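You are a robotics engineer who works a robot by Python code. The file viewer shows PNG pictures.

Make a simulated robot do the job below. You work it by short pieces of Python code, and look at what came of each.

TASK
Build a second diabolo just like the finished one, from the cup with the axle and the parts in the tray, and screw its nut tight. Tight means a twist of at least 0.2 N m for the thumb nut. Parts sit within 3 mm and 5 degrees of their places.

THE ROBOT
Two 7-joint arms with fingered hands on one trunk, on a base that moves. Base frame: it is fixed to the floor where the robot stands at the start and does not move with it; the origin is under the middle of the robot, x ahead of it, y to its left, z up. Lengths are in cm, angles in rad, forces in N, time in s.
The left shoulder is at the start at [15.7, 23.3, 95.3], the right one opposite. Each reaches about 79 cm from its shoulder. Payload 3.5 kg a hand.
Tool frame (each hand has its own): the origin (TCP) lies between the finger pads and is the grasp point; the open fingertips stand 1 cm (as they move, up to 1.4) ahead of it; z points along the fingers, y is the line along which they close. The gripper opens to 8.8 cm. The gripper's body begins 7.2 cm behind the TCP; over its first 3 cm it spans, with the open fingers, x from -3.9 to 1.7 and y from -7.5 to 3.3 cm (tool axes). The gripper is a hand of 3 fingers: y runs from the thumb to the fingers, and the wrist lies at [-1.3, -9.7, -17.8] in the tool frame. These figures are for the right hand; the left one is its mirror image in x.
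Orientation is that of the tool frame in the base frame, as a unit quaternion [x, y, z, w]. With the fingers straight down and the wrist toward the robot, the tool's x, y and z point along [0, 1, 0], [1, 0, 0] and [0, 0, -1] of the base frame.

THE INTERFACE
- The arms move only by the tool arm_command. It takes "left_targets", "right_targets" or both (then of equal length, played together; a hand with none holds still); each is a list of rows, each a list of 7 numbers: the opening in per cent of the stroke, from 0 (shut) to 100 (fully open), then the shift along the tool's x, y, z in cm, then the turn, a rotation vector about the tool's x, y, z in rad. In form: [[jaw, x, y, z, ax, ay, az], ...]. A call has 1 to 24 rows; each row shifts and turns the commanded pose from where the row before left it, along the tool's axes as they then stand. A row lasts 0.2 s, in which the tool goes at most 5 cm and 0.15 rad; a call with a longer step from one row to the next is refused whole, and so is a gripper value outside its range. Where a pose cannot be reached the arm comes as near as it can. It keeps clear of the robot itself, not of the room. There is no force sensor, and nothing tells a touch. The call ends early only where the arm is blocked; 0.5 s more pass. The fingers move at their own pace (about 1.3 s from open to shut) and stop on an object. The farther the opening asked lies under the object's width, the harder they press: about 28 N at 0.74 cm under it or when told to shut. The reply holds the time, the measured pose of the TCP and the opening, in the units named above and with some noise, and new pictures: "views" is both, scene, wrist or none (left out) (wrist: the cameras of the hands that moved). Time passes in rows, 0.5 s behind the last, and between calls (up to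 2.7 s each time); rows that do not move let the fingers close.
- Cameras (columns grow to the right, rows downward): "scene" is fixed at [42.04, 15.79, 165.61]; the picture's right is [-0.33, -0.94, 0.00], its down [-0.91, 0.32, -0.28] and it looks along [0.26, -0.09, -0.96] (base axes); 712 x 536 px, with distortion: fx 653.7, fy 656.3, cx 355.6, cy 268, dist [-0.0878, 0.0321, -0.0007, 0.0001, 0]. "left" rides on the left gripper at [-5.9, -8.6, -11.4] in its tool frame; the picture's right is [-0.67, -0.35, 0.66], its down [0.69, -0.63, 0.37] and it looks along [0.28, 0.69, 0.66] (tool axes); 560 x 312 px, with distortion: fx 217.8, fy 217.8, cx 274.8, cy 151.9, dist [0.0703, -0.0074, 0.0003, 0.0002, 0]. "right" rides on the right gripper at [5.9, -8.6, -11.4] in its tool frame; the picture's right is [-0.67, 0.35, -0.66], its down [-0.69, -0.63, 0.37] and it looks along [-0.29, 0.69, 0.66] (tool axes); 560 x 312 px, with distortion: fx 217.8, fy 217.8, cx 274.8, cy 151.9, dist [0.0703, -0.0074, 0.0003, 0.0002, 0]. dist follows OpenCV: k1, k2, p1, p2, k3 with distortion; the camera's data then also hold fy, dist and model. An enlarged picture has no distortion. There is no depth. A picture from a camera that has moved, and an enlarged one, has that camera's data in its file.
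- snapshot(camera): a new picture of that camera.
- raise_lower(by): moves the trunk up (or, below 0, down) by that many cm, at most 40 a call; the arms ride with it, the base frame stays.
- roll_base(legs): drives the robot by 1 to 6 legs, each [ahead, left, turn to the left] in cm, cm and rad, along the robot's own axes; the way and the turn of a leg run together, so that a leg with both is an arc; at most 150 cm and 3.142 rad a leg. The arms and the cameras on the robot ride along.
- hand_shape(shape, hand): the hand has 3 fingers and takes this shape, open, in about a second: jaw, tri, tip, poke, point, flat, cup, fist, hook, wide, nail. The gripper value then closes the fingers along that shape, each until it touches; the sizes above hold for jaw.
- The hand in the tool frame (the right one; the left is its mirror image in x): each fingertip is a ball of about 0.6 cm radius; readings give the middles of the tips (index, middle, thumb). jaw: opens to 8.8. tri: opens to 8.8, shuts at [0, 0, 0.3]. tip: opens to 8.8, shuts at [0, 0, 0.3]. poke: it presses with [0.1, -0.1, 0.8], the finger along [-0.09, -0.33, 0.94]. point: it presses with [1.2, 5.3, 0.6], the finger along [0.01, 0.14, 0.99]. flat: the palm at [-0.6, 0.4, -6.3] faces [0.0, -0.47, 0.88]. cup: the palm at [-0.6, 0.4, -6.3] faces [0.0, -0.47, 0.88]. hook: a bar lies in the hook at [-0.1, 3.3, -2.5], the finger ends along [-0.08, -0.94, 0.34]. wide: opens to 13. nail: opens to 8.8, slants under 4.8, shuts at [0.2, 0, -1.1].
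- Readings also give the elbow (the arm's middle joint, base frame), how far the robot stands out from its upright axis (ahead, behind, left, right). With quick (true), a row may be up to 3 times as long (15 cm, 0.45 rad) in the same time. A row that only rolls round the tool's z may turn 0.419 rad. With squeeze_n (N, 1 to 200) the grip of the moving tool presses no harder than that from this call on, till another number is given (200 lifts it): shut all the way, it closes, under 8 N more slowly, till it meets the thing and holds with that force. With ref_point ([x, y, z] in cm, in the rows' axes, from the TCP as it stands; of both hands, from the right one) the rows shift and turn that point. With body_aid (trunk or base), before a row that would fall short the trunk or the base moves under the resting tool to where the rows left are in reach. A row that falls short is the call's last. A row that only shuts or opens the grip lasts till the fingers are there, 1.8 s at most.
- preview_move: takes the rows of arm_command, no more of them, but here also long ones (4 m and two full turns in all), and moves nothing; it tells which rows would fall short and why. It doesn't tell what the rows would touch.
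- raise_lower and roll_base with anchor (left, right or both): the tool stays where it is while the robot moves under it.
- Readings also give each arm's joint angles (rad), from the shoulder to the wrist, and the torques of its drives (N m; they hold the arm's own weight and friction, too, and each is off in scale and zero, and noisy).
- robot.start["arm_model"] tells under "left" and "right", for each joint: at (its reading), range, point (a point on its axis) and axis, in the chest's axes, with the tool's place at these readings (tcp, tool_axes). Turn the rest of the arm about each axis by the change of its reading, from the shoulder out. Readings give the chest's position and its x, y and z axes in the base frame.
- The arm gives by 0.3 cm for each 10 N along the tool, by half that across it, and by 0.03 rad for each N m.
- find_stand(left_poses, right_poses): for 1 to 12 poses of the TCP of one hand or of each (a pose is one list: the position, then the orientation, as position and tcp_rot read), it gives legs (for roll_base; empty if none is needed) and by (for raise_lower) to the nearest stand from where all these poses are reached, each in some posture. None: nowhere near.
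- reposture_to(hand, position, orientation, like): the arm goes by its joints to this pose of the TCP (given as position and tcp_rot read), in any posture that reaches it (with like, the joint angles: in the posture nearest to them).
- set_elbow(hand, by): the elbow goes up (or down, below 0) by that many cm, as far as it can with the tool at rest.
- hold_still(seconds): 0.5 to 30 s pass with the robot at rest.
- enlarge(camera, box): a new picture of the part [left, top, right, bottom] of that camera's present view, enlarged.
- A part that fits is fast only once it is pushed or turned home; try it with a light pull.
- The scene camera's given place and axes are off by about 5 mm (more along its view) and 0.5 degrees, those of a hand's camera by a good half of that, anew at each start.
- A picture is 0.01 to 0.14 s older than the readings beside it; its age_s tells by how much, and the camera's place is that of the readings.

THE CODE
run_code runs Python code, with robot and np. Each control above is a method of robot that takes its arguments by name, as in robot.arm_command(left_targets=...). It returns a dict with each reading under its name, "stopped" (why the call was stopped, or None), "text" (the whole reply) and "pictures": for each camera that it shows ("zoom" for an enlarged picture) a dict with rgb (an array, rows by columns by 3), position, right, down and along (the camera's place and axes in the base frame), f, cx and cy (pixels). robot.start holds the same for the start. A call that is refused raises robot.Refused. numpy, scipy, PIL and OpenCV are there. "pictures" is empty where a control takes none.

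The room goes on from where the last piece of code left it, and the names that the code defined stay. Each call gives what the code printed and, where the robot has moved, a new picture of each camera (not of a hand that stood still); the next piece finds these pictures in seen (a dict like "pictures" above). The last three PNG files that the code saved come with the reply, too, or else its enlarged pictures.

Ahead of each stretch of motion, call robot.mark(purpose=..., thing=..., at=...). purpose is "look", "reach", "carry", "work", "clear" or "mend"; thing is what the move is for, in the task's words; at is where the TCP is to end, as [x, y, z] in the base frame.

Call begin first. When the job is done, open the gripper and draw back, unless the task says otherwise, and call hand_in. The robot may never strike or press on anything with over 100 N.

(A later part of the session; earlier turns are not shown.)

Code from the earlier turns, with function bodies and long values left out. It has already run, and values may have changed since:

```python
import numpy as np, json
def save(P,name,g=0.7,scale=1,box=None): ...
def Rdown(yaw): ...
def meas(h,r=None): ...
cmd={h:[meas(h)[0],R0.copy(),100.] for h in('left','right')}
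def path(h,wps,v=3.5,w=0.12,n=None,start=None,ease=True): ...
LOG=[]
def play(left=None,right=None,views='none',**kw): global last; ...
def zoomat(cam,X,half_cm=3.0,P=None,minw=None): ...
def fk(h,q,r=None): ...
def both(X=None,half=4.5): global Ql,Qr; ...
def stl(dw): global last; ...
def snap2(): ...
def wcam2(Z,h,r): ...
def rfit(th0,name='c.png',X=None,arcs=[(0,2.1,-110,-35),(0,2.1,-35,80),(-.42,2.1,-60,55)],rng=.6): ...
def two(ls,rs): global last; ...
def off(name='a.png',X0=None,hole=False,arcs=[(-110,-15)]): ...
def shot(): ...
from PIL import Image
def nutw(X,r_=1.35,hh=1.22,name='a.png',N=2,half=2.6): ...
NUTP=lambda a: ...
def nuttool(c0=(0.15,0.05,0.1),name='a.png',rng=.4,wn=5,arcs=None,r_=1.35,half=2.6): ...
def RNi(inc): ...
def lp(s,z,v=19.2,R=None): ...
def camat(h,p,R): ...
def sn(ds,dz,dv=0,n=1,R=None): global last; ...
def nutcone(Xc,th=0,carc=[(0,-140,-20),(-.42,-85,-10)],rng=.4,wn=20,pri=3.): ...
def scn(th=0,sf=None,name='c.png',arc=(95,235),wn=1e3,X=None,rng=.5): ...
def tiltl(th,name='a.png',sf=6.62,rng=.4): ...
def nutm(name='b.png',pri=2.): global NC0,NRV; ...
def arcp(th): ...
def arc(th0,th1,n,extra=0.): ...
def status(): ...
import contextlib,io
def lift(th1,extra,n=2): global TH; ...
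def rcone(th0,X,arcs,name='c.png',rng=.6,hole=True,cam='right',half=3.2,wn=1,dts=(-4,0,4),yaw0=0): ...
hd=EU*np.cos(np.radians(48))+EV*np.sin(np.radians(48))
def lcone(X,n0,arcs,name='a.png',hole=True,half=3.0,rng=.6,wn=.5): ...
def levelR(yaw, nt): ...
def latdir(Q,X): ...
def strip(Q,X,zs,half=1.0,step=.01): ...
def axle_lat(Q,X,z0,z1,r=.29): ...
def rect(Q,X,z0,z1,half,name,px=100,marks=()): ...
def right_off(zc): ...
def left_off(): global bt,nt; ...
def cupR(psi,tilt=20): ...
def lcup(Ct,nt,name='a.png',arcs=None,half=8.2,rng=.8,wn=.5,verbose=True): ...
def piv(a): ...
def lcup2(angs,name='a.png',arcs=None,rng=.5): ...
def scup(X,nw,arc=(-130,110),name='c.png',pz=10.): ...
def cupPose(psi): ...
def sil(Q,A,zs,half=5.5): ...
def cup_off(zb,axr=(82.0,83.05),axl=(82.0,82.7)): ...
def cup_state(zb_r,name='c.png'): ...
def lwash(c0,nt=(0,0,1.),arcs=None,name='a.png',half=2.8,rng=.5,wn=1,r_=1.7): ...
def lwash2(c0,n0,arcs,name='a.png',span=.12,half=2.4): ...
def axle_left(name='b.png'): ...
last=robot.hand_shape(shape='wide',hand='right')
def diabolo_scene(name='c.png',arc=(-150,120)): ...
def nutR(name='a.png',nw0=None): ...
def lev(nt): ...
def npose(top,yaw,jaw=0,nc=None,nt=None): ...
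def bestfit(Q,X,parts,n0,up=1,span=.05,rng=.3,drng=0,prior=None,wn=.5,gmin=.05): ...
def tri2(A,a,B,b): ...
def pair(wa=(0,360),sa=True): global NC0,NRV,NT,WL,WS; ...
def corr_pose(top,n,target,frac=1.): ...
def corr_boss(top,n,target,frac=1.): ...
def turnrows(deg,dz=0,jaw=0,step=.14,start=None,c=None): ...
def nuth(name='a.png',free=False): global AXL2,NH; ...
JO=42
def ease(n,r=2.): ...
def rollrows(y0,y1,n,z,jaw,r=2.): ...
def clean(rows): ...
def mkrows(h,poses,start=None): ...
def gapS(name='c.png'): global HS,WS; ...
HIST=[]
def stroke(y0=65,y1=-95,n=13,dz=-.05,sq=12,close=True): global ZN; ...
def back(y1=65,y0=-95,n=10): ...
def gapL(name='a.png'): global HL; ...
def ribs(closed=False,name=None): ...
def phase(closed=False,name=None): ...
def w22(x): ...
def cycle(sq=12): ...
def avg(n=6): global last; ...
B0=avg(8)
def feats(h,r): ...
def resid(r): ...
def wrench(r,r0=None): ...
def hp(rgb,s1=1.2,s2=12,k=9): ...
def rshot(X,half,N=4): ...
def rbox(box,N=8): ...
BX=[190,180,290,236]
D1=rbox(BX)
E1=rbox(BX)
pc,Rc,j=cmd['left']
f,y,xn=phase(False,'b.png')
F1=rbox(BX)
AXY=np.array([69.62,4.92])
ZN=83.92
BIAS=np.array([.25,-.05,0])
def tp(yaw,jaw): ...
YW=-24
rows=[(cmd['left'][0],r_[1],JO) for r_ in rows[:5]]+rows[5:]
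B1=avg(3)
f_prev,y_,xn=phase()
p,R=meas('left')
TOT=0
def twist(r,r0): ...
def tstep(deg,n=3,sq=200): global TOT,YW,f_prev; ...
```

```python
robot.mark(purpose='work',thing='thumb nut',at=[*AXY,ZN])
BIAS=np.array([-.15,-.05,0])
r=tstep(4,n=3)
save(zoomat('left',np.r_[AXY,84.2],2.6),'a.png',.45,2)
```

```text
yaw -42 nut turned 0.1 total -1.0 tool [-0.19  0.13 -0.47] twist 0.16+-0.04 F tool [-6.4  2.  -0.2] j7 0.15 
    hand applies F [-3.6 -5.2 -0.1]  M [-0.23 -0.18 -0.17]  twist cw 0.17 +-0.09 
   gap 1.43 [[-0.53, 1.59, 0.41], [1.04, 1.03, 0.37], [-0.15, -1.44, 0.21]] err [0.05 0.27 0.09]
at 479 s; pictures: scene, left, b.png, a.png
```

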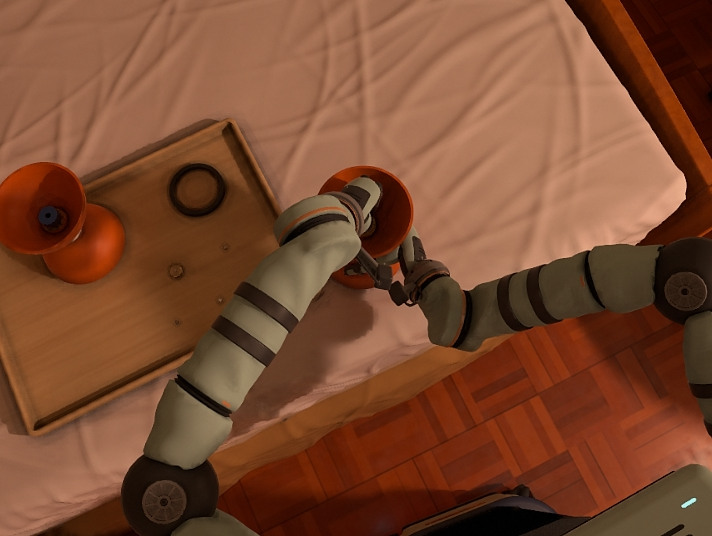

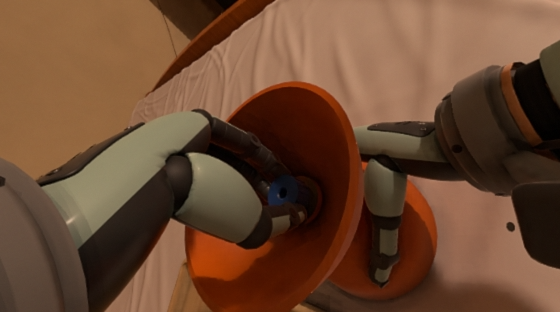

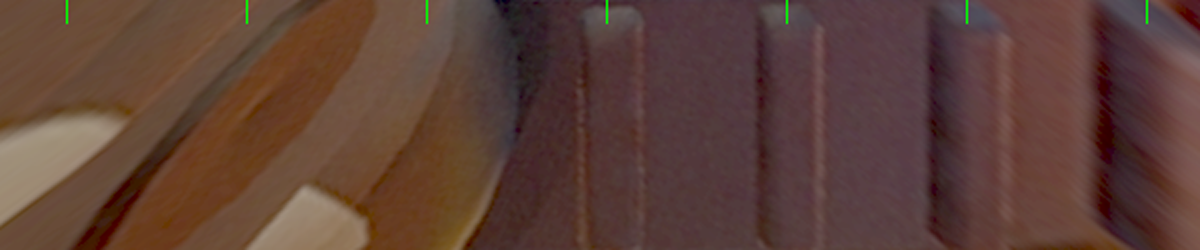

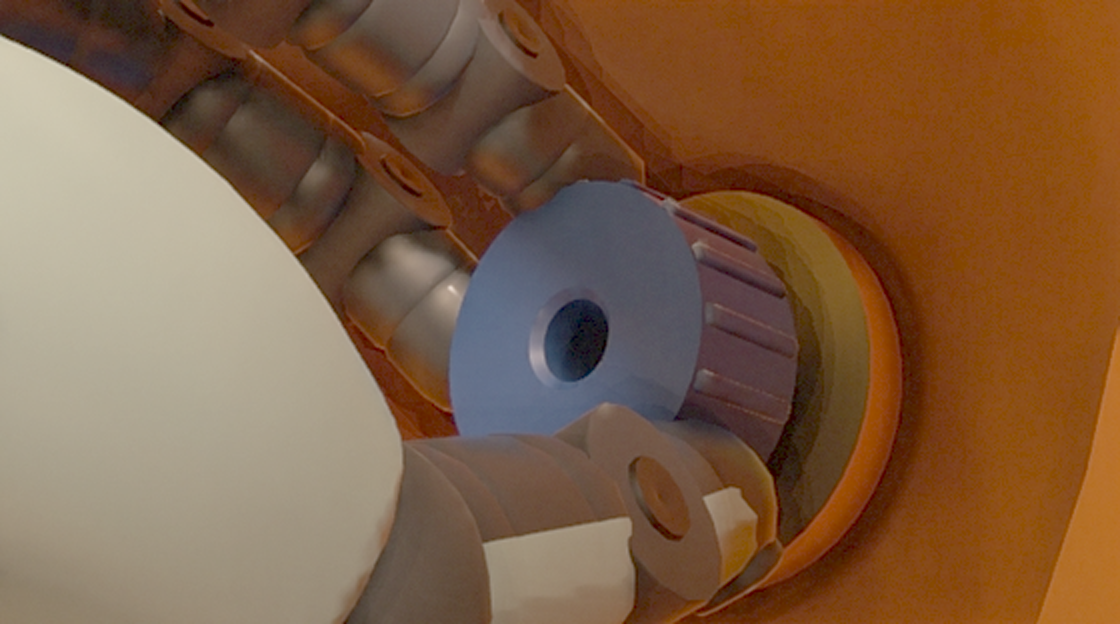

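```python
BIAS=np.array([-.2,-.05,0])
r=tstep(10,n=3)
save(zoomat('left',np.r_[AXY,84.2],2.6),'a.png',.45,2)
```

```text
yaw -52 nut turned -1.4 total -2.4 tool [-0.29 -0.01 -0.67] twist 0.34+-0.04 F tool [-5.6  3.1  1.2] j7 -0.01 
    hand applies F [-2.1 -5.7 -1.3]  M [-0.06  0.09 -0.4 ]  twist cw 0.40 +-0.10 
   gap 1.46 [[-0.53, 1.59, 0.41], [1.04, 1.03, 0.37], [-0.25, -1.52, 0.25]] err [0.09 0.3  0.07]
at 480 s; pictures: scene, left, b.png, a.png
```

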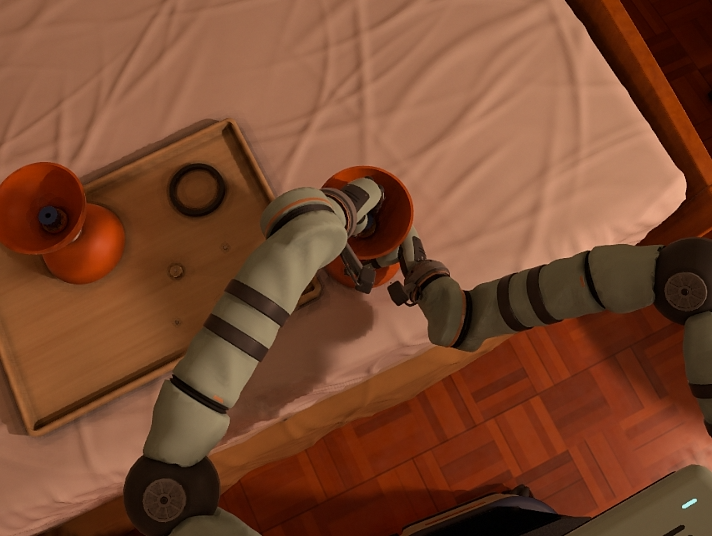

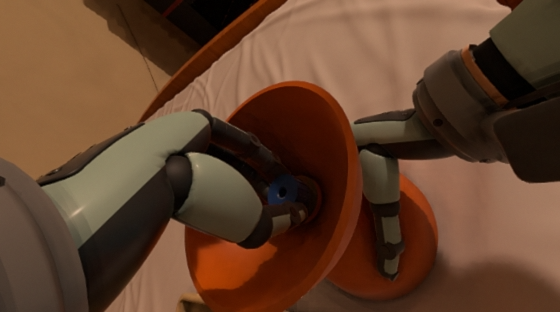

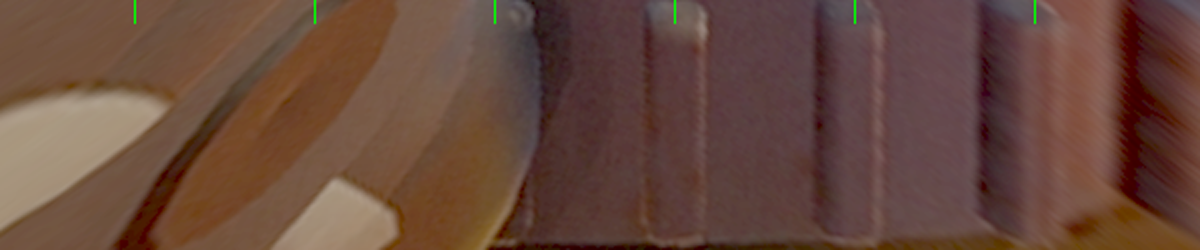

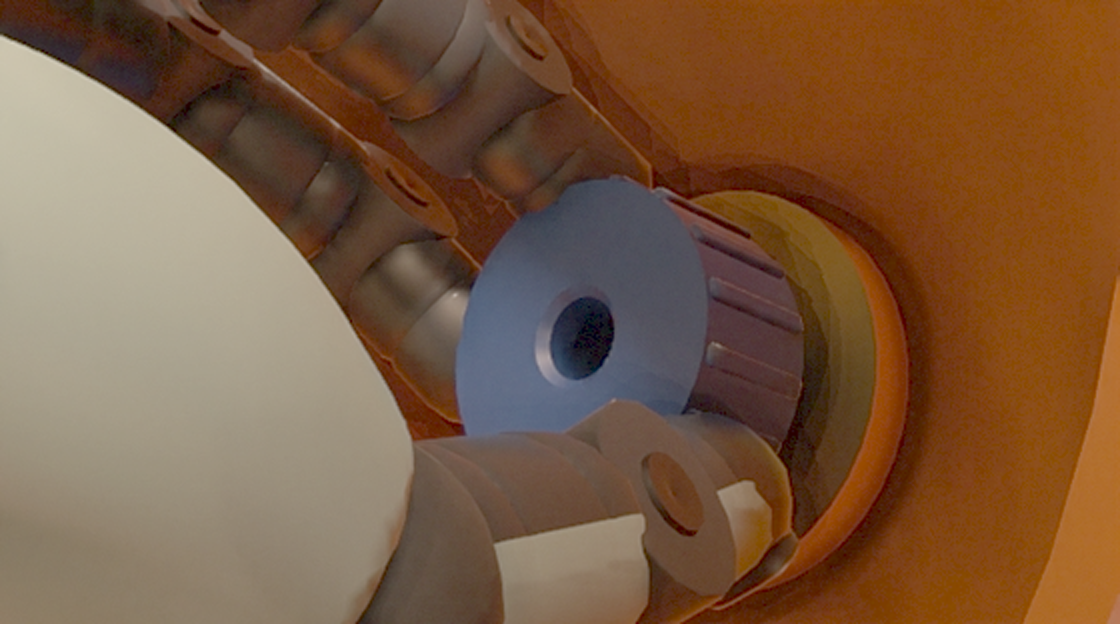

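```python
pc,Rc,j=cmd['left'];pr,Rr,_=cmd['right'];H3=np.array([hd[0],hd[1],0.])
Lend=np.array([64,22,96.]);Rend=pr-H3*15+[0,0,6]
L=path('left',[(np.r_[AXY,90.5],Rc,JO),(np.array([68.5,9,94.]),Rdown(-46),60),(Lend,Rdown(-30),80)],v=2.2,start=(pc,Rc,JO))
Rt=[(pr,Rr,100)]*5+path('right',[(pr-H3*3+[0,0,1.2],Rr,100),(Rend,Rr,100)],v=2.0,start=(pr,Rr,100))
print(len(L),len(Rt),robot.preview_move(left_targets=mkrows('left',L))['text'][:120],robot.preview_move(right_targets=mkrows('right',Rt))['text'][:120])
robot.mark(purpose='clear',thing='thumb nut',at=pc.tolist())
with contextlib.redirect_stdout(io.StringIO()): play(left=[(pc,Rc,JO)])
print('unloaded twist',twist(last,B1)[0],'loaded vs this zero',twist(LOG[-2],last)[0],last['left_finger_gap'])
f,y,xn=phase(False,'b.png');print('ribs now',f,'under load',f_prev,'before this grip 18.3');gapL()
ok=last['left_finger_gap']>3.3
if ok:
    robot.mark(purpose='clear',thing='finished diabolo',at=Lend.tolist())
    play(left=L,right=Rt)
    save(robot.snapshot(camera='scene')['pictures']['scene'],'c.png',.7,1.5)
```

```text
14 16 every row is in reach
left fingertips at the last pose, as now bent (base frame): [[65.1, 20.7, 95.7], [65.5, 22.3, 95.8 every row is in reach
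right fingertips at the last pose, as now bent (base frame): [[65.1, -8.8, 81.7], [65.4, -10.1, 80
unloaded twist 0.02234226831067532 loaded vs this zero 0.3135108252934328 3.71
ribs now 18.3 under load 15.9 before this grip 18.3
left: nut [69.35  4.88 84.55] over washer 1.706 side [0.01 0.03] tool [ 0.05 -0.09 -0.54] 0.25 inl 191 / 221  0.23 inl 63 / 70 
left p [63.97 21.97 96.12] err [-0.03 -0.03  0.12] rot err deg [-0.33  0.34 -0.16] gap 7.04 
  tips [[-0.62, 4.11, 0.36], [0.69, 4.07, 0.31], [0.01, -4.14, 0.21]] 
  q [2.162, 1.408, -1.316, 1.635, 2.169, -1.396, 0.639] elbow [33.86, 44.96, 106.63]
right p [61.33 -6.85 81.21] err [-0.08  0.06 -0.  ] rot err deg [-0.03  0.18 -0.05] gap 12.96 
  tips [[0.53, 7.02, -1.3], [-0.88, 7.1, -1.14], [-0.03, -7.14, -1.27]] 
  q [2.395, 1.0, -2.231, 2.25, 0.553, -1.314, -2.429] elbow [40.15, -34.86, 109.26]
at 485 s; pictures: scene, right, left, b.png, a.png, c.png
```

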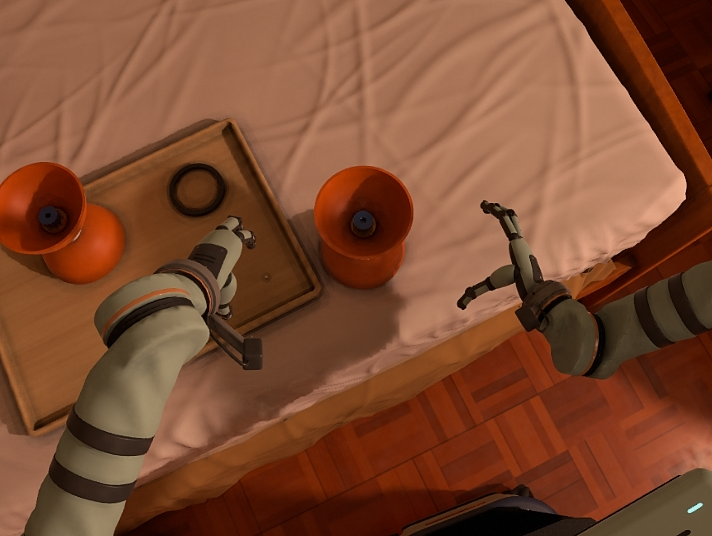

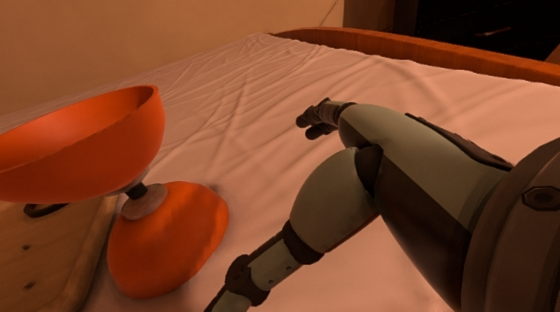

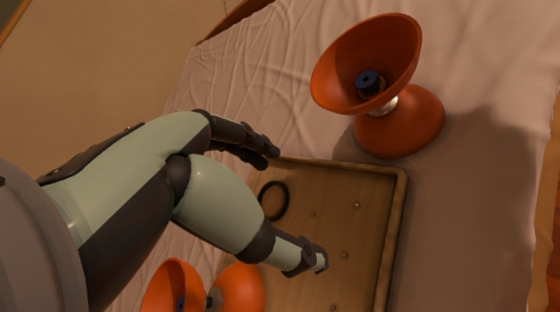

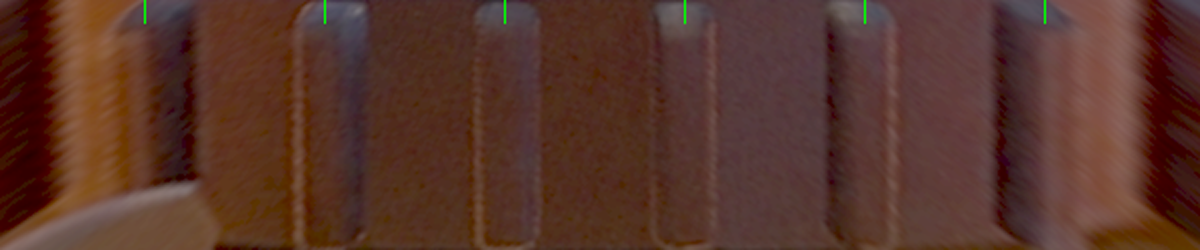

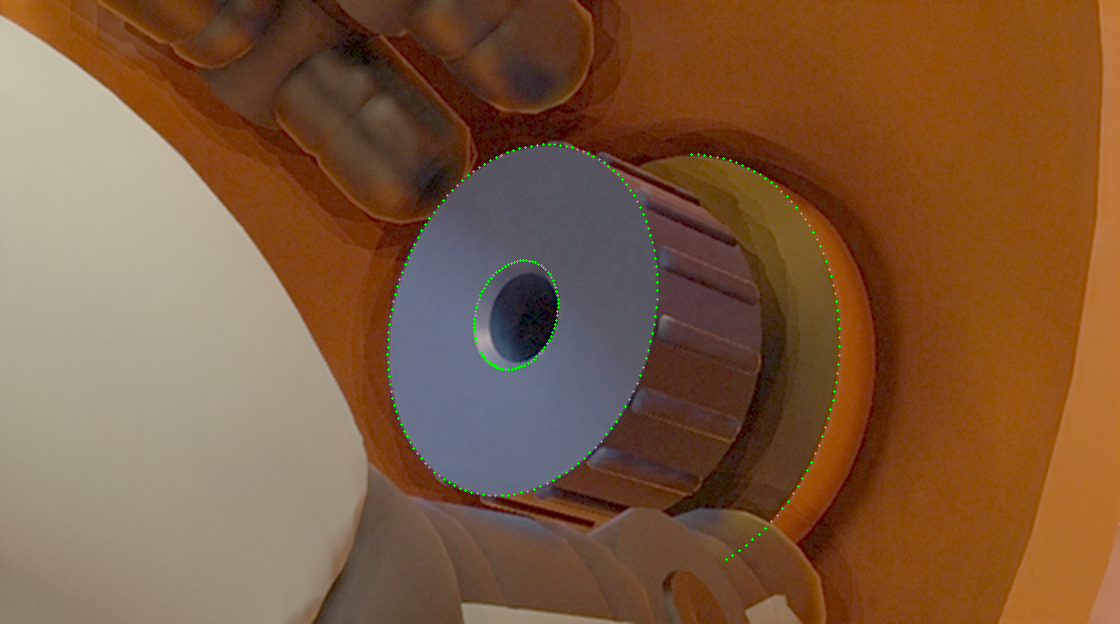

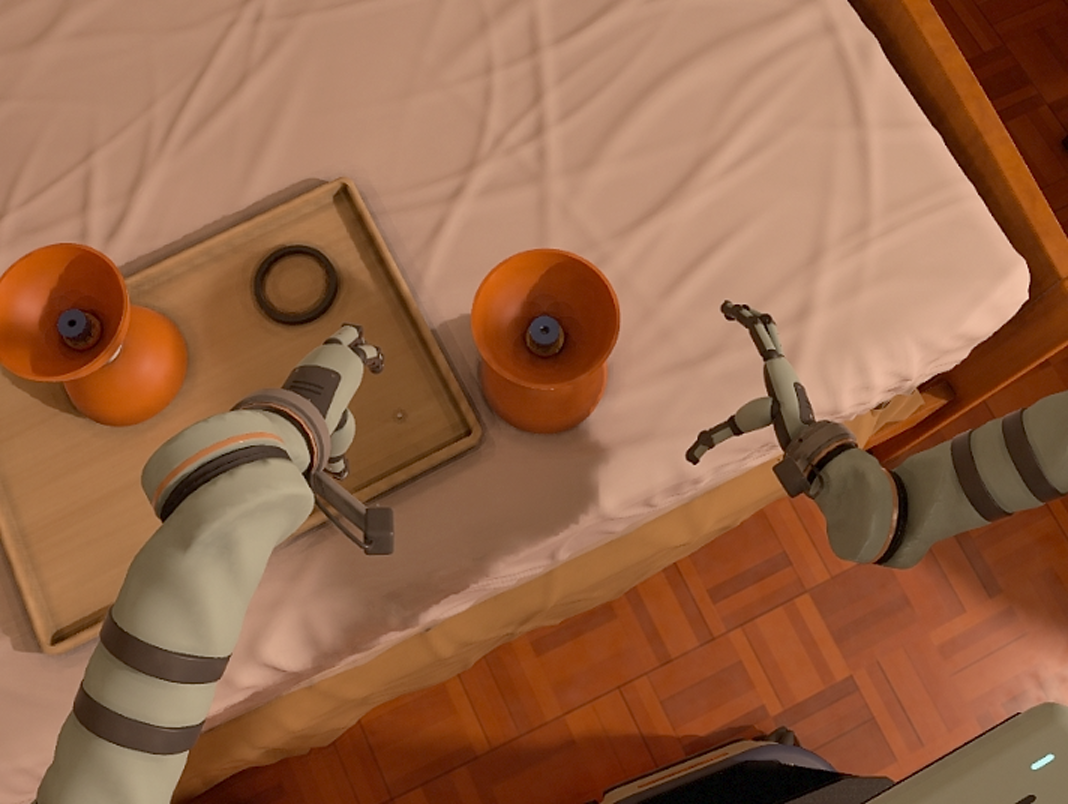

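```python
a=zoomat('scene',np.array([69.8,4.8,84]),7)['rgb'];b=zoomat('scene',np.array([86.3,45,85]),7)['rgb'];save(np.hstack([a,b]),'a.png',.5,1)
a=zoomat('left',np.array([69.6,4.9,81]),9)['rgb'];b=zoomat('left',np.array([86.3,45,81]),9)['rgb'];c=zoomat('right',np.array([69.5,4.7,80]),4)['rgb'];d=zoomat('left',np.array([69.6,4.9,83.5]),2.5)['rgb']
save(np.vstack([np.hstack([a,b]),np.hstack([c,d])]),'b.png',.5,1.3)
ds=diabolo_scene('c.png')
```

```text
scene rim [69.68  4.87 87.8 ] [-0.19 -0.23] 0.01 inl 338 / 338 sd [0.   0.   0.01] [0.07 0.08]
at 485 s; pictures: a.png, b.png, c.png
```

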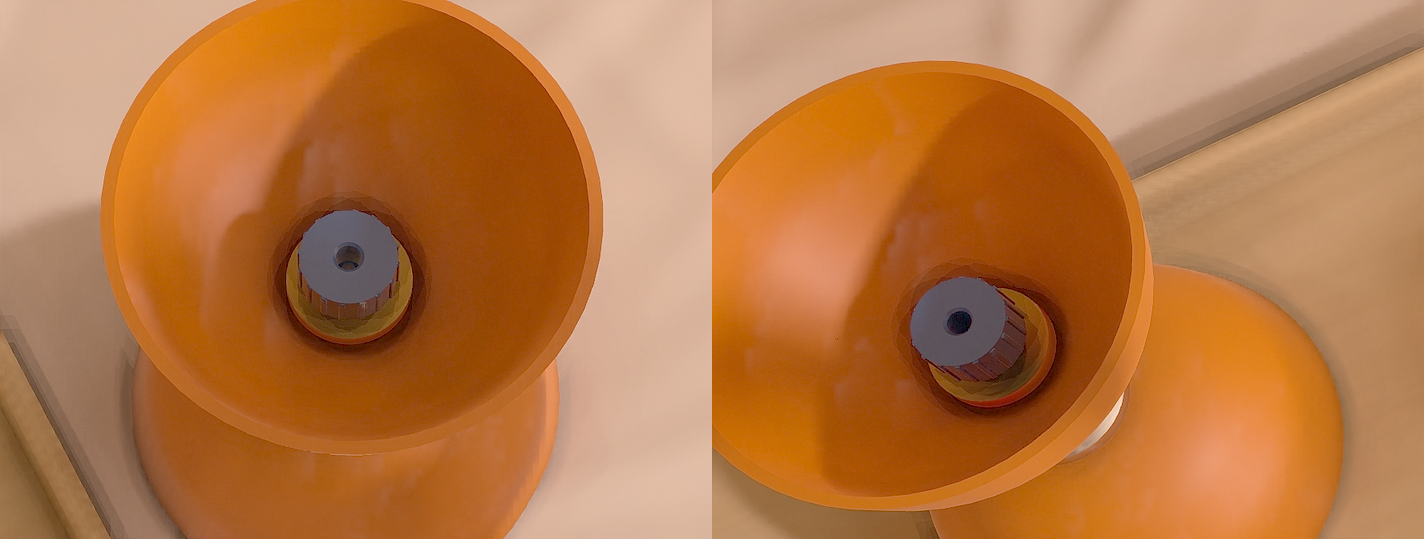

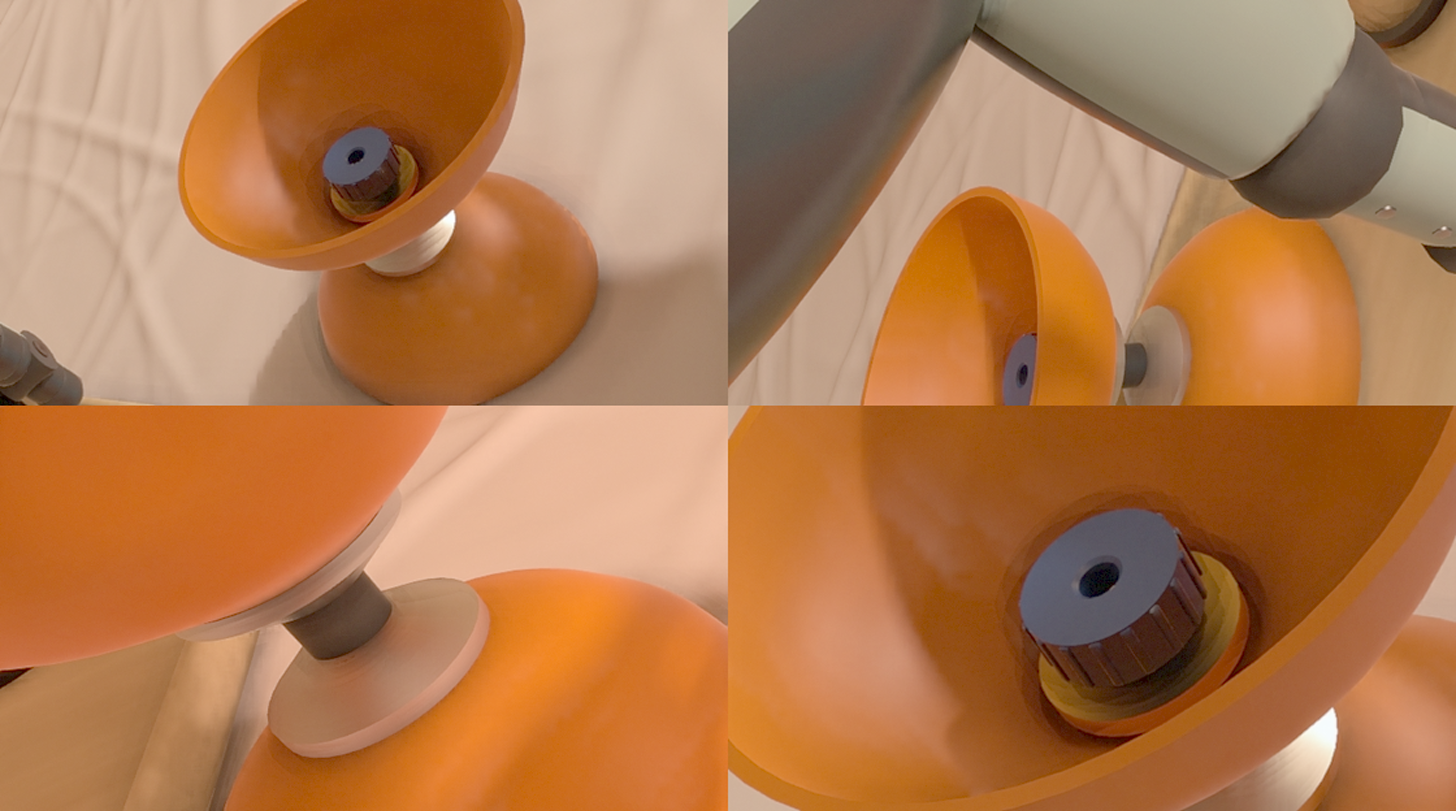

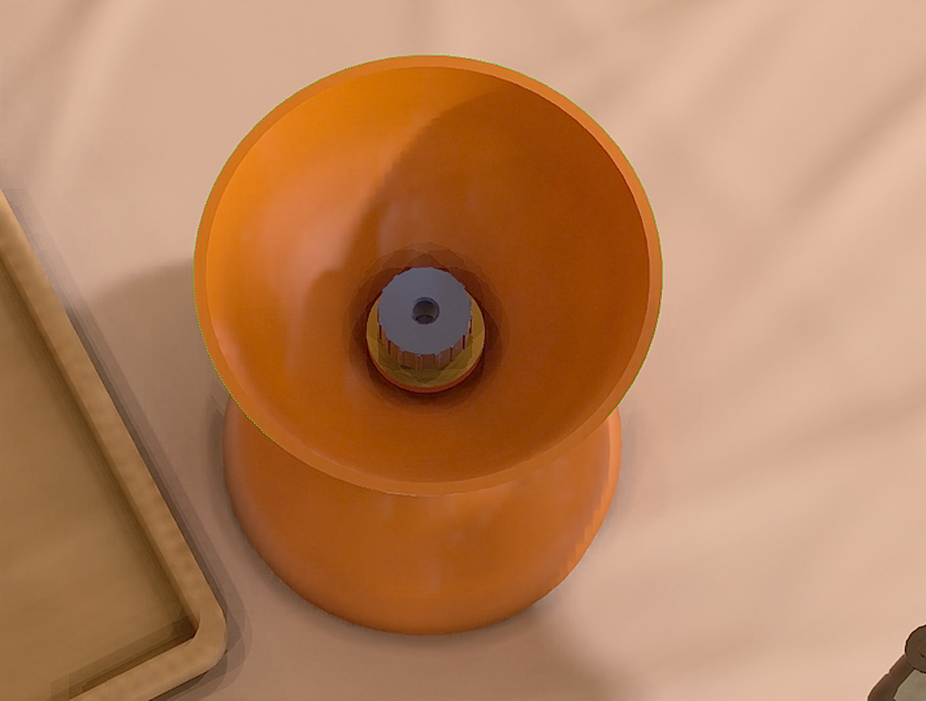

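Request:
hand_in()

```text
Handed in.
```

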